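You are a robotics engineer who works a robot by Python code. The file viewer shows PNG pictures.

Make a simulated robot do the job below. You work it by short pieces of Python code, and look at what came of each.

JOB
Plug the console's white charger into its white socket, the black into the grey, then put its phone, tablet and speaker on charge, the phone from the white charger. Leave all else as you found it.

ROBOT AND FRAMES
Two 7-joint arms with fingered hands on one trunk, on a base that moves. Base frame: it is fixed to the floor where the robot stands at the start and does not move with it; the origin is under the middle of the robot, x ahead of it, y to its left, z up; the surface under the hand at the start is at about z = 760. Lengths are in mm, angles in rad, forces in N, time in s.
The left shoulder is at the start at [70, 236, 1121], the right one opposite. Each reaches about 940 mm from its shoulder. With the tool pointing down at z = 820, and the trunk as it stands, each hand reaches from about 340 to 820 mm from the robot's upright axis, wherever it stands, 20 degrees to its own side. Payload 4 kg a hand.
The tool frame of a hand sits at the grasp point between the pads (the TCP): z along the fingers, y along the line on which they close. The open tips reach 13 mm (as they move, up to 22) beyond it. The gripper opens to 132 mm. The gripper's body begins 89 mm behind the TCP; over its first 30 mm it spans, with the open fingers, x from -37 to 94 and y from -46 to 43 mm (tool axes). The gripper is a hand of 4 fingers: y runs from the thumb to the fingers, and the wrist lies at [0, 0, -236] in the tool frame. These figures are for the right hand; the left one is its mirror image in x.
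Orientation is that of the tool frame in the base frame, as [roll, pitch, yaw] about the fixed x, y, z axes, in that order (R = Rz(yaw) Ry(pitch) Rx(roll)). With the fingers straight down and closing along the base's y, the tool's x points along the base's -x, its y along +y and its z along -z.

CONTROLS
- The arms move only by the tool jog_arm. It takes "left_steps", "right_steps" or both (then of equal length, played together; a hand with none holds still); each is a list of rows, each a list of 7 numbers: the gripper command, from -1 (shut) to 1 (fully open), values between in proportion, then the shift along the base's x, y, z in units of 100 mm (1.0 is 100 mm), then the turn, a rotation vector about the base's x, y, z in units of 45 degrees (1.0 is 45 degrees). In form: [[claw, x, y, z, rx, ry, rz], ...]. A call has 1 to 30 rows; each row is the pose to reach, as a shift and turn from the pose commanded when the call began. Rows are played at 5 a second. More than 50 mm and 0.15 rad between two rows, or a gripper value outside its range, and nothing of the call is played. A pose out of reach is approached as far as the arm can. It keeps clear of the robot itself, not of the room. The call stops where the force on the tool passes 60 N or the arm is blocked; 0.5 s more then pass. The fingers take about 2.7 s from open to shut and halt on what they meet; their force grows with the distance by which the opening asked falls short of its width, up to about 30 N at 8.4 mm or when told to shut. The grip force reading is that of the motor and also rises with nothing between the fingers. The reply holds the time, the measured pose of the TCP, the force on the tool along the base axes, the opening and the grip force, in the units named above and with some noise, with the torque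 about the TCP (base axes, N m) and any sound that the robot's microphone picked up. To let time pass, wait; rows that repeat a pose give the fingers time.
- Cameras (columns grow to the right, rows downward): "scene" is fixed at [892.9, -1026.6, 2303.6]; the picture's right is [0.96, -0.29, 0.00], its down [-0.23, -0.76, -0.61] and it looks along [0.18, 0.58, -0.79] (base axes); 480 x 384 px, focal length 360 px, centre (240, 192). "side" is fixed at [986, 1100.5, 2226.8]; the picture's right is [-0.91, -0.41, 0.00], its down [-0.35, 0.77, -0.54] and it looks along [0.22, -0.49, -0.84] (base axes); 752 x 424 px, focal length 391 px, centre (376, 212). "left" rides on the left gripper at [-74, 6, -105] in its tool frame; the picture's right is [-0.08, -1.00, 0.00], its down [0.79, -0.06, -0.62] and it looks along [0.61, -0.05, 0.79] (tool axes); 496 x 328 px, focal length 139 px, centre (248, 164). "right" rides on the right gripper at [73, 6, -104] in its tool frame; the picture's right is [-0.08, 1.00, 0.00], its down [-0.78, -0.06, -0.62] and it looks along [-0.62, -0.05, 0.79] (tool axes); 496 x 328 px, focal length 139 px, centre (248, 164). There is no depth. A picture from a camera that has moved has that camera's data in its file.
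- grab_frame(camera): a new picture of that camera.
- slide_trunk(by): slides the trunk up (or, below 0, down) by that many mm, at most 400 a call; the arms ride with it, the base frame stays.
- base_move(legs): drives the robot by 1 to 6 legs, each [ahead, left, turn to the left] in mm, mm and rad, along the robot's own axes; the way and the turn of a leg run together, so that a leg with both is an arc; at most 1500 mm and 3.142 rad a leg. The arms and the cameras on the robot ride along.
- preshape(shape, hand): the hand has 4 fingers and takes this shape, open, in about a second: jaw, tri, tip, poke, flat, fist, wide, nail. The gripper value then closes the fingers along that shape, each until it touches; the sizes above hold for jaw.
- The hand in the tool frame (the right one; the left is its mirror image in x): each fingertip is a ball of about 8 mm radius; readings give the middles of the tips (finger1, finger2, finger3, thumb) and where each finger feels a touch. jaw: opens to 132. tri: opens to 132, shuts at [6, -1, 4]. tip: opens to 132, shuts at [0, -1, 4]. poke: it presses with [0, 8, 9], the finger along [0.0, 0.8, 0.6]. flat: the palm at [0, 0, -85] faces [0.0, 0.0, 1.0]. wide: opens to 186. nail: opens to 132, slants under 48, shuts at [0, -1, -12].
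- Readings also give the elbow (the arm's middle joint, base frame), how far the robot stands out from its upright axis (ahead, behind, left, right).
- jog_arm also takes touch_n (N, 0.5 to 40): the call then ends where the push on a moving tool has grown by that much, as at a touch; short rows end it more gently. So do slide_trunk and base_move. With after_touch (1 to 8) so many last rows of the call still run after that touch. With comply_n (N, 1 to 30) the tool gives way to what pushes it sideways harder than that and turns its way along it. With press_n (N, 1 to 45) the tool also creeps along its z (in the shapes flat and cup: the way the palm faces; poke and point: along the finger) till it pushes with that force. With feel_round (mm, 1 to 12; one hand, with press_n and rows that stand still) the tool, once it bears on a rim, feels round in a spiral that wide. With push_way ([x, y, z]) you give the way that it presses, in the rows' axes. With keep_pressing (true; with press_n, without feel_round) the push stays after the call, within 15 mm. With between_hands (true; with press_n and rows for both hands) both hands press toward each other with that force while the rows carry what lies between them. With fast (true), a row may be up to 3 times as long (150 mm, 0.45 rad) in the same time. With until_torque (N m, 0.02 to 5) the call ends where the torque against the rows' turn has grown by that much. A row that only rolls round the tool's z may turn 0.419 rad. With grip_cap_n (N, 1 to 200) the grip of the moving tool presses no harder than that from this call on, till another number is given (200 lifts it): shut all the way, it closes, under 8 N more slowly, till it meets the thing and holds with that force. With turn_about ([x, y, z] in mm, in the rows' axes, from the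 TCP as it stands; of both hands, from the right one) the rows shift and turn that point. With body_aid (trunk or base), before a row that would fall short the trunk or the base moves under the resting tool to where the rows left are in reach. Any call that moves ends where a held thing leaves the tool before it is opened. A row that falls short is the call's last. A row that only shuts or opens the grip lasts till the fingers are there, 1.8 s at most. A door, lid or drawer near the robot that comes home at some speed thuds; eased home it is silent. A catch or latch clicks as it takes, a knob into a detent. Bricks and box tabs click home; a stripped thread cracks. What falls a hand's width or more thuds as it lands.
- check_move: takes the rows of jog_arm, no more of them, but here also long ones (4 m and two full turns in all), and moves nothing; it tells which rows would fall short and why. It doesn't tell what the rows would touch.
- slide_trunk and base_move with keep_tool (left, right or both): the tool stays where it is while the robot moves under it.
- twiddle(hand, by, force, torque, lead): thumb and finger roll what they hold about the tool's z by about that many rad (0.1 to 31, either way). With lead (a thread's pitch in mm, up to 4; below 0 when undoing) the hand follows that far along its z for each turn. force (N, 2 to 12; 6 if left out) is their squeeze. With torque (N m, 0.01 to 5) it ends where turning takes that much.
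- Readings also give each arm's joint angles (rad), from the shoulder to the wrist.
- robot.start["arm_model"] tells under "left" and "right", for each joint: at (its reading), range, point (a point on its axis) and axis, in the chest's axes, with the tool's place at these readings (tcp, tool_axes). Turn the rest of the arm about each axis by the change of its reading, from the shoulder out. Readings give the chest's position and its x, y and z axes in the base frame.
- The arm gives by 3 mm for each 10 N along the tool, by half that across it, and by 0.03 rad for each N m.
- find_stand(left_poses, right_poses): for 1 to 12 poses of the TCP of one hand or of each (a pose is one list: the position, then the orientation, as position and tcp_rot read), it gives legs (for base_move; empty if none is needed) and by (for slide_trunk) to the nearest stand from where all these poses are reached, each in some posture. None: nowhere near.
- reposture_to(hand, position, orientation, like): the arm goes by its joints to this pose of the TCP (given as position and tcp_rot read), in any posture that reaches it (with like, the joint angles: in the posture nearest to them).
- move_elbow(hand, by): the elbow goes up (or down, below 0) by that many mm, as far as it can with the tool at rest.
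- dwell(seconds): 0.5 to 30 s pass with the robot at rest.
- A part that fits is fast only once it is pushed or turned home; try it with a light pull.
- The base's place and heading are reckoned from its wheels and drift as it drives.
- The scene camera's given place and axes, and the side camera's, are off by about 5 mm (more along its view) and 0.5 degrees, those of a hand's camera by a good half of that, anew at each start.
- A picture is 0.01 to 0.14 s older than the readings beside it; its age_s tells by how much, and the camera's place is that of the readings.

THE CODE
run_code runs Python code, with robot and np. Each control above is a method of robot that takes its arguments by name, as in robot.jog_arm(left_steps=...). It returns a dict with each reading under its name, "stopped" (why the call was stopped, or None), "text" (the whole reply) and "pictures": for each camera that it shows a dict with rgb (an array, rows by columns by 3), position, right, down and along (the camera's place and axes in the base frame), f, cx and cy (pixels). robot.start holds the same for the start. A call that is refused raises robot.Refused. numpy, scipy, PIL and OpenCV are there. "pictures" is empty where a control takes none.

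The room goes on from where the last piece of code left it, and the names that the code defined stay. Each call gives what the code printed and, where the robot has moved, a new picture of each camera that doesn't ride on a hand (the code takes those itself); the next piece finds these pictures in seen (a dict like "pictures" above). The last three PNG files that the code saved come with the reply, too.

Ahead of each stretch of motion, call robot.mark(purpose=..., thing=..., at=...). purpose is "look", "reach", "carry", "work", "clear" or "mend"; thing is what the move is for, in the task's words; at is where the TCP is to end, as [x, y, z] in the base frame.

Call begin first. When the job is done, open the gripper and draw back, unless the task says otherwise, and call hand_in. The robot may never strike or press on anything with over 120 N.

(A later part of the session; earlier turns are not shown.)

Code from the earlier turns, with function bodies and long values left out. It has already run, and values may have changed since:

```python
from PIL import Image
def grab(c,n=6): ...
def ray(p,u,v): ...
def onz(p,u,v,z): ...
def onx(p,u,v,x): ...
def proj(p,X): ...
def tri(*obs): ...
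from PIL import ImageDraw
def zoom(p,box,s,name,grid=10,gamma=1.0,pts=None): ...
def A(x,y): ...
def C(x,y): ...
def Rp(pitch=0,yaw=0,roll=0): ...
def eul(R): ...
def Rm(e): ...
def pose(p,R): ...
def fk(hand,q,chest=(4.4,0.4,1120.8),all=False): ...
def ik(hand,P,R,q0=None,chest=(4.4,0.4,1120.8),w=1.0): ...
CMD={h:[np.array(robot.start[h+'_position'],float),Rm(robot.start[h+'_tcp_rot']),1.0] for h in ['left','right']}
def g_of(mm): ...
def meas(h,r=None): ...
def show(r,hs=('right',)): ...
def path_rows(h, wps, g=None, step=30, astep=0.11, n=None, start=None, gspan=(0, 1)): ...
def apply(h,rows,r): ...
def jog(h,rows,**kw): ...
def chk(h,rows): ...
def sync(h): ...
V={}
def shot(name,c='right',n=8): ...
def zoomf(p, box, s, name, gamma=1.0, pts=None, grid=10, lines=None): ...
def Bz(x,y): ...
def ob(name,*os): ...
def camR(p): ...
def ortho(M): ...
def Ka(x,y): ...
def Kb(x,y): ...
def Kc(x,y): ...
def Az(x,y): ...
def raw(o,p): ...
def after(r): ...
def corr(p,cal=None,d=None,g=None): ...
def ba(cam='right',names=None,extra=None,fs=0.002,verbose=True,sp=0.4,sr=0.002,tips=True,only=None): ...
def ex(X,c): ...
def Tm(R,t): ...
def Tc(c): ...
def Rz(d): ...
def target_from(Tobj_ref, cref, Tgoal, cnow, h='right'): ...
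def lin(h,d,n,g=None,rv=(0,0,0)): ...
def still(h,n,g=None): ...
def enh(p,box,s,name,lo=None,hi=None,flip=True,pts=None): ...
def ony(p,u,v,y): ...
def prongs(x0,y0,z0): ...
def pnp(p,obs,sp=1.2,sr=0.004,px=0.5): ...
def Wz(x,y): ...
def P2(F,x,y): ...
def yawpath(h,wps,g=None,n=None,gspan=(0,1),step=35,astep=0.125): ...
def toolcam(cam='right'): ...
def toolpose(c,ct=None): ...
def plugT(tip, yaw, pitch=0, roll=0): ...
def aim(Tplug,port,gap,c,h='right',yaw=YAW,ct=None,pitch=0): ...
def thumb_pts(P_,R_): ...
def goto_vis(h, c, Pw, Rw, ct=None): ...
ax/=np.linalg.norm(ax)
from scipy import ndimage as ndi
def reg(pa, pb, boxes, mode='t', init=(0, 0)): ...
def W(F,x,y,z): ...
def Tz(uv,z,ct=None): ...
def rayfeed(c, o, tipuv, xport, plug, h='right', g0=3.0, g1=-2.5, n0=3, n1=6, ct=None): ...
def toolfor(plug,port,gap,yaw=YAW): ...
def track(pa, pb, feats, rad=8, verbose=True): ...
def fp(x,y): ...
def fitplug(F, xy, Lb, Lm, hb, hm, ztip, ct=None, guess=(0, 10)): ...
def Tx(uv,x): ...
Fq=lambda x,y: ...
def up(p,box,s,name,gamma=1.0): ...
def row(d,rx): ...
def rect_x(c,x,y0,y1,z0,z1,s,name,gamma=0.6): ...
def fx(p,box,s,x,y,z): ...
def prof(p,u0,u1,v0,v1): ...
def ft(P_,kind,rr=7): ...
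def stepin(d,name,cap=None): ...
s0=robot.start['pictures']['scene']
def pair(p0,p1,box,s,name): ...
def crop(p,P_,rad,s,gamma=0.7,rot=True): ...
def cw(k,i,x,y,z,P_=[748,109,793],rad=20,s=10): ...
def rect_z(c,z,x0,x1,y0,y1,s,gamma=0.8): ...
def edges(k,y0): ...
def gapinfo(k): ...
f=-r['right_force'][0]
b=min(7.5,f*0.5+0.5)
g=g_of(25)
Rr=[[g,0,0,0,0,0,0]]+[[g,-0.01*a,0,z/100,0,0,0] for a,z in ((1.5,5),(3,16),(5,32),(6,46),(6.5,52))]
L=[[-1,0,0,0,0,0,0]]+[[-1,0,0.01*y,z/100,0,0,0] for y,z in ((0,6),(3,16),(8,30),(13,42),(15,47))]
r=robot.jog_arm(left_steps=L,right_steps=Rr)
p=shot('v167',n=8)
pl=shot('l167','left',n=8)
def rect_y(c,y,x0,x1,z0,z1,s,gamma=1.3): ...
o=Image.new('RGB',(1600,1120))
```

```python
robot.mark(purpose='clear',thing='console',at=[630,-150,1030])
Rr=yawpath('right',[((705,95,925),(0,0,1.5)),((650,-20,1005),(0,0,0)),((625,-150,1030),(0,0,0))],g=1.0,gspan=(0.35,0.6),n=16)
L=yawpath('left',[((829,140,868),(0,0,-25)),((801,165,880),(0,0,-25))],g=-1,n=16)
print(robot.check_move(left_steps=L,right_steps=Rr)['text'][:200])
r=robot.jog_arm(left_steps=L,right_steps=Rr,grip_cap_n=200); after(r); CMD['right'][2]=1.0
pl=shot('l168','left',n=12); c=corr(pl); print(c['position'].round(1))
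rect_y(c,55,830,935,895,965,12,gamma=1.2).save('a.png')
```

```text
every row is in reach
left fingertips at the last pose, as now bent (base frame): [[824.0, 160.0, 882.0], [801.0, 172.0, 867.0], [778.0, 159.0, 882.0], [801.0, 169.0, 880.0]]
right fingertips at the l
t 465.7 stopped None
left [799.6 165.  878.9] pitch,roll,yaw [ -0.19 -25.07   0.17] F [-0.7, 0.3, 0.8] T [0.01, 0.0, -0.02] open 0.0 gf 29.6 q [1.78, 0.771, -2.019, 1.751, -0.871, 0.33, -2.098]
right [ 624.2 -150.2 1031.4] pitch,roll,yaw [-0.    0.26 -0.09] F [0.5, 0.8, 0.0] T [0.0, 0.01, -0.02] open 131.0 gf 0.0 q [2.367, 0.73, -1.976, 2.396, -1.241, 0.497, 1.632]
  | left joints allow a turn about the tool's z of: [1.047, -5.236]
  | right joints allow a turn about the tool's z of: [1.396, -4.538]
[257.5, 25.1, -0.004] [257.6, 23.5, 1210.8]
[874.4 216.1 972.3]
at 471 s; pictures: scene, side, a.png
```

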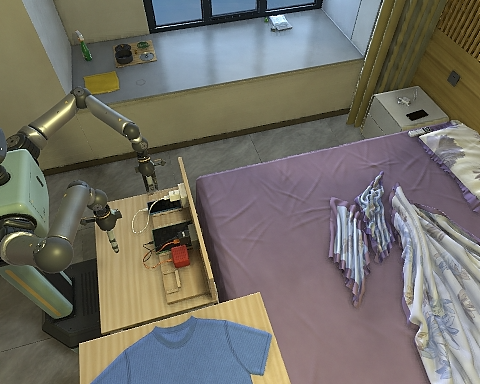

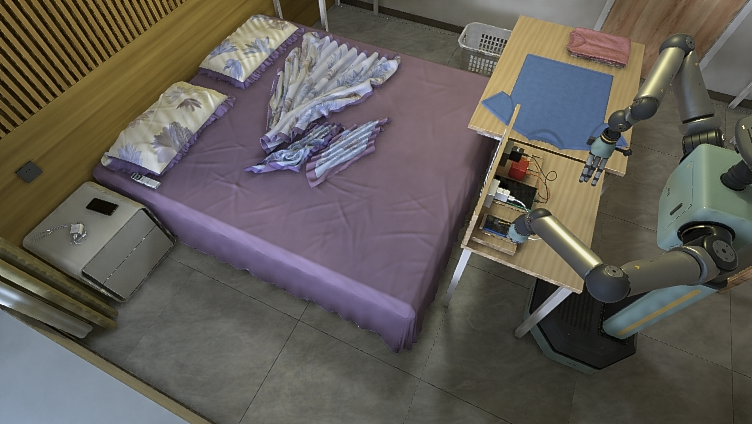

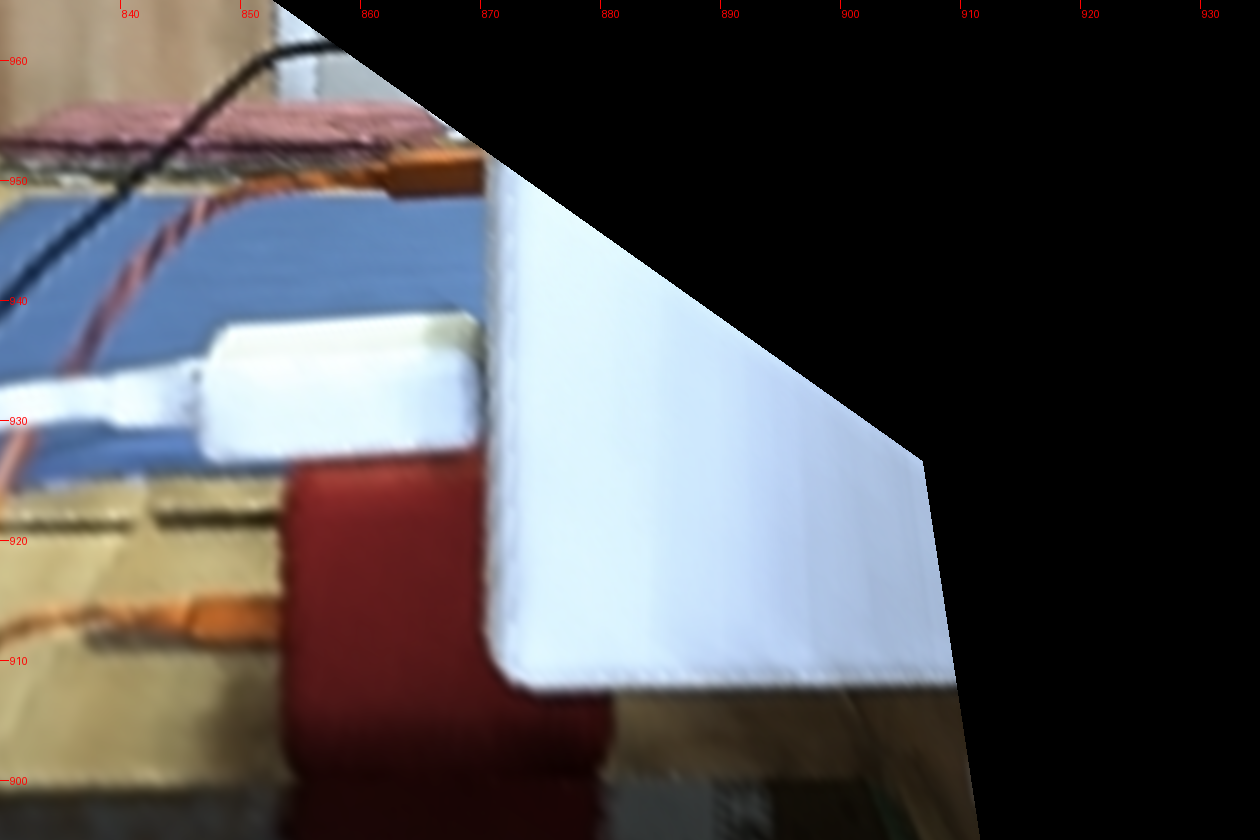

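```python
robot.mark(purpose='clear',thing='console',at=[630,300,1030])
sync('left'); CMD['left'][2]=-1
L=yawpath('left',[((765,210,940),(0,0,-17)),((630,300,1030),(0,0,0))],g=1.0,gspan=(0.15,0.25),n=18)
r=robot.jog_arm(left_steps=L); after(r)
print('heard' in r['text'])
pd=grab('side',12); ps=grab('scene',12); p=shot('v169',n=12)
pair(s0,ps,(85,145,235,340),4.5,'a.png')
up(pd,(460,125,600,275),7,'b.png',gamma=0.8)
F=zoomf(p,(160,100,400,240),5,'c.png',gamma=0.7,grid=20)
```

```text
t 475.7 stopped None
left [ 630.8  299.8 1029.2] pitch,roll,yaw [ 0.06  0.26 -0.15] F [0.6, -0.1, 0.5] T [0.01, -0.02, -0.03] open 132.2 gf 0.1 q [2.529, 0.991, -2.21, 2.381, -1.368, 0.471, -1.868]
right [ 624.4 -150.1 1031.3] pitch,roll,yaw [-0.    0.26 -0.09] F [-0.1, 0.4, -0.3] T [0.01, 0.02, 0.0] open 131.9 gf 0.0 q [2.365, 0.728, -1.976, 2.393, -1.241, 0.497, 1.63]
  | left joints allow a turn about the tool's z of: [1.047, -4.887]
[257.6, 25.1, -0.004] [257.0, 22.6, 1210.0]
False
at 476 s; pictures: scene, side, a.png, b.png, c.png
```

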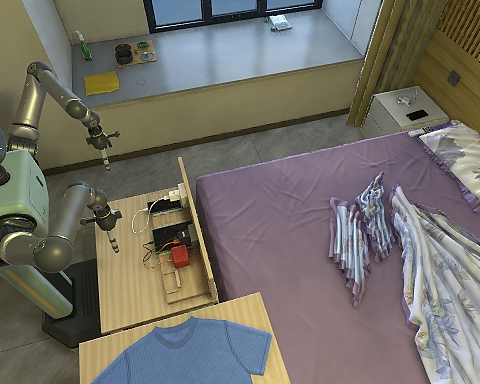

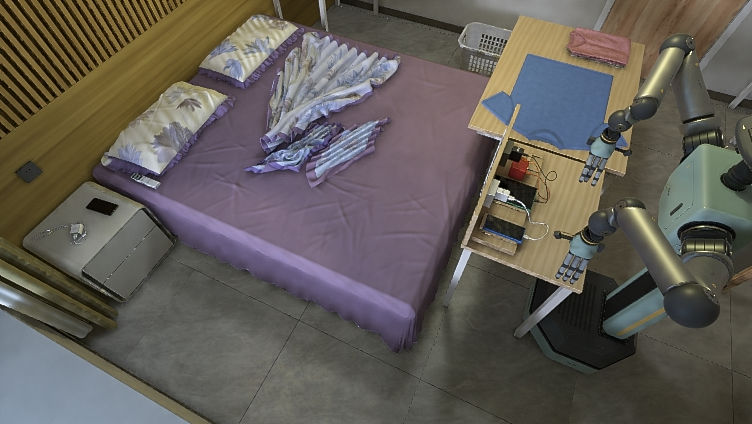

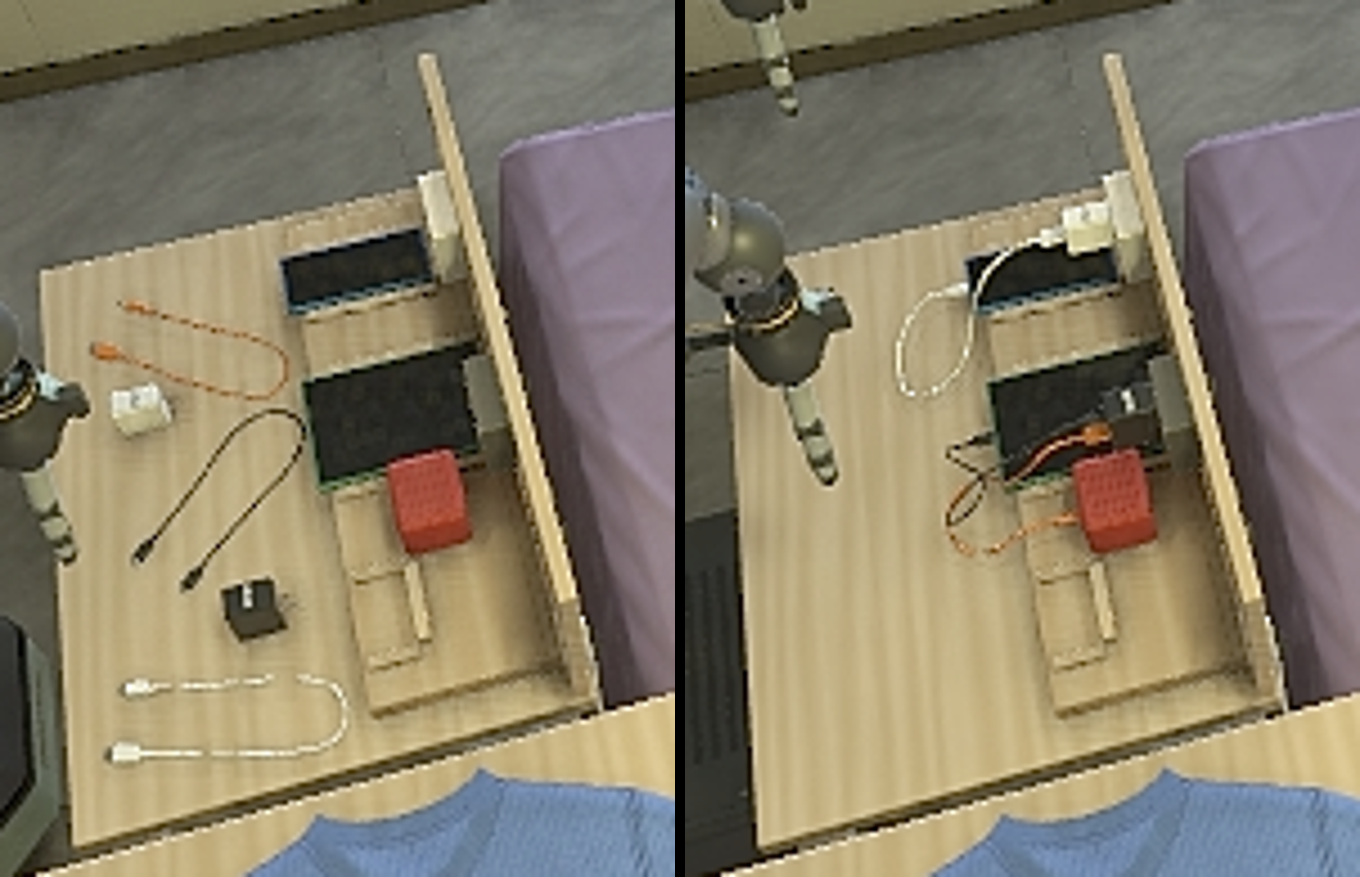

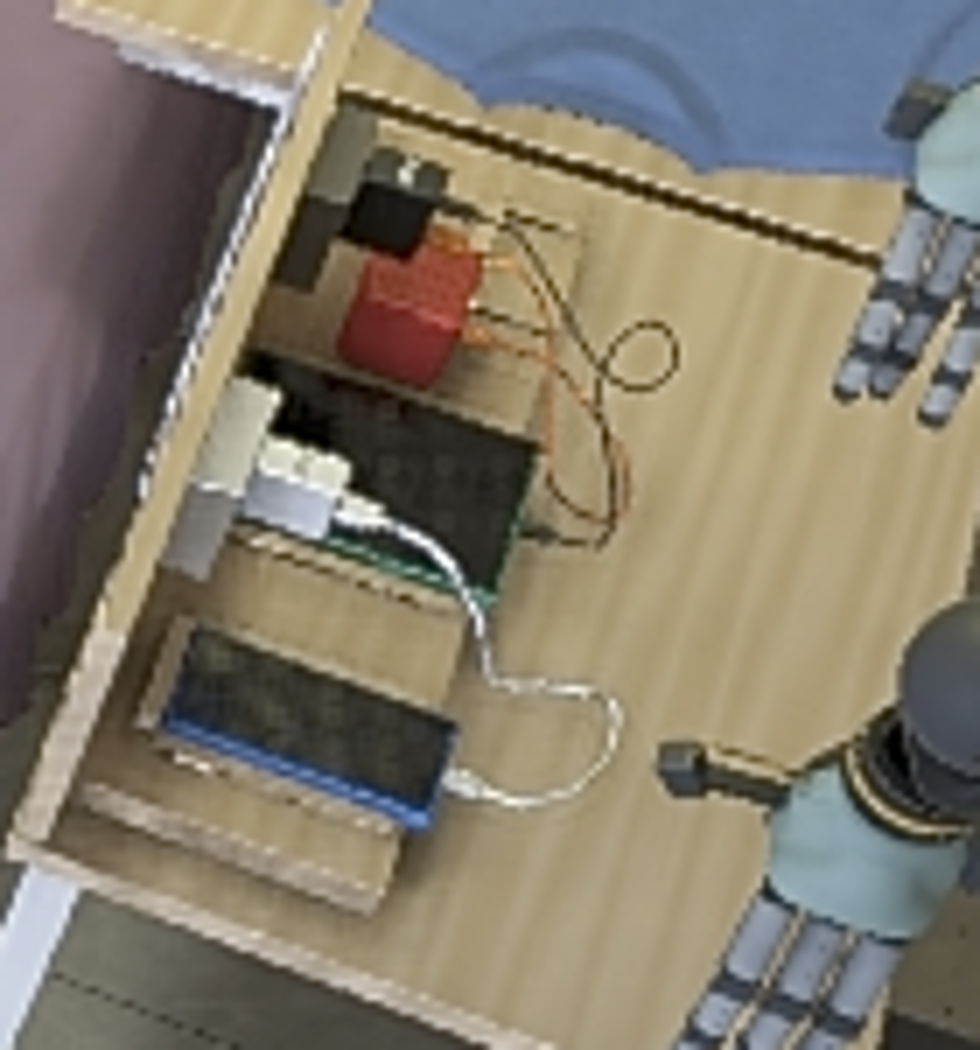

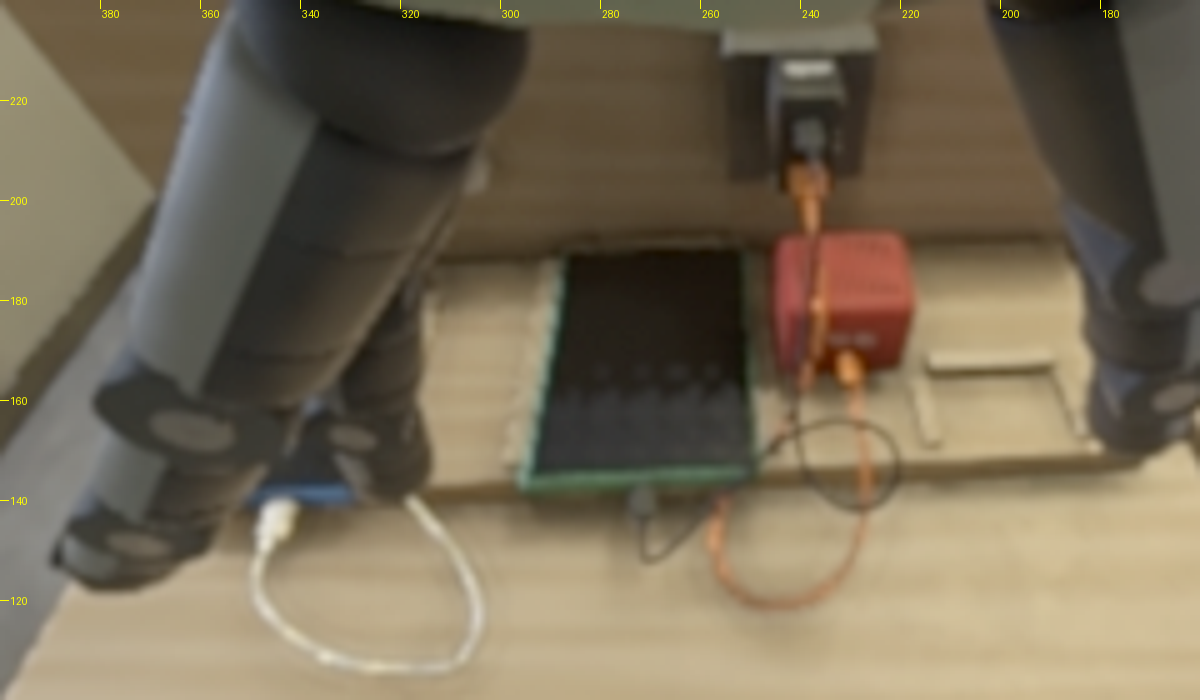

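Request:
hand_in()

```text
Handed in.
```

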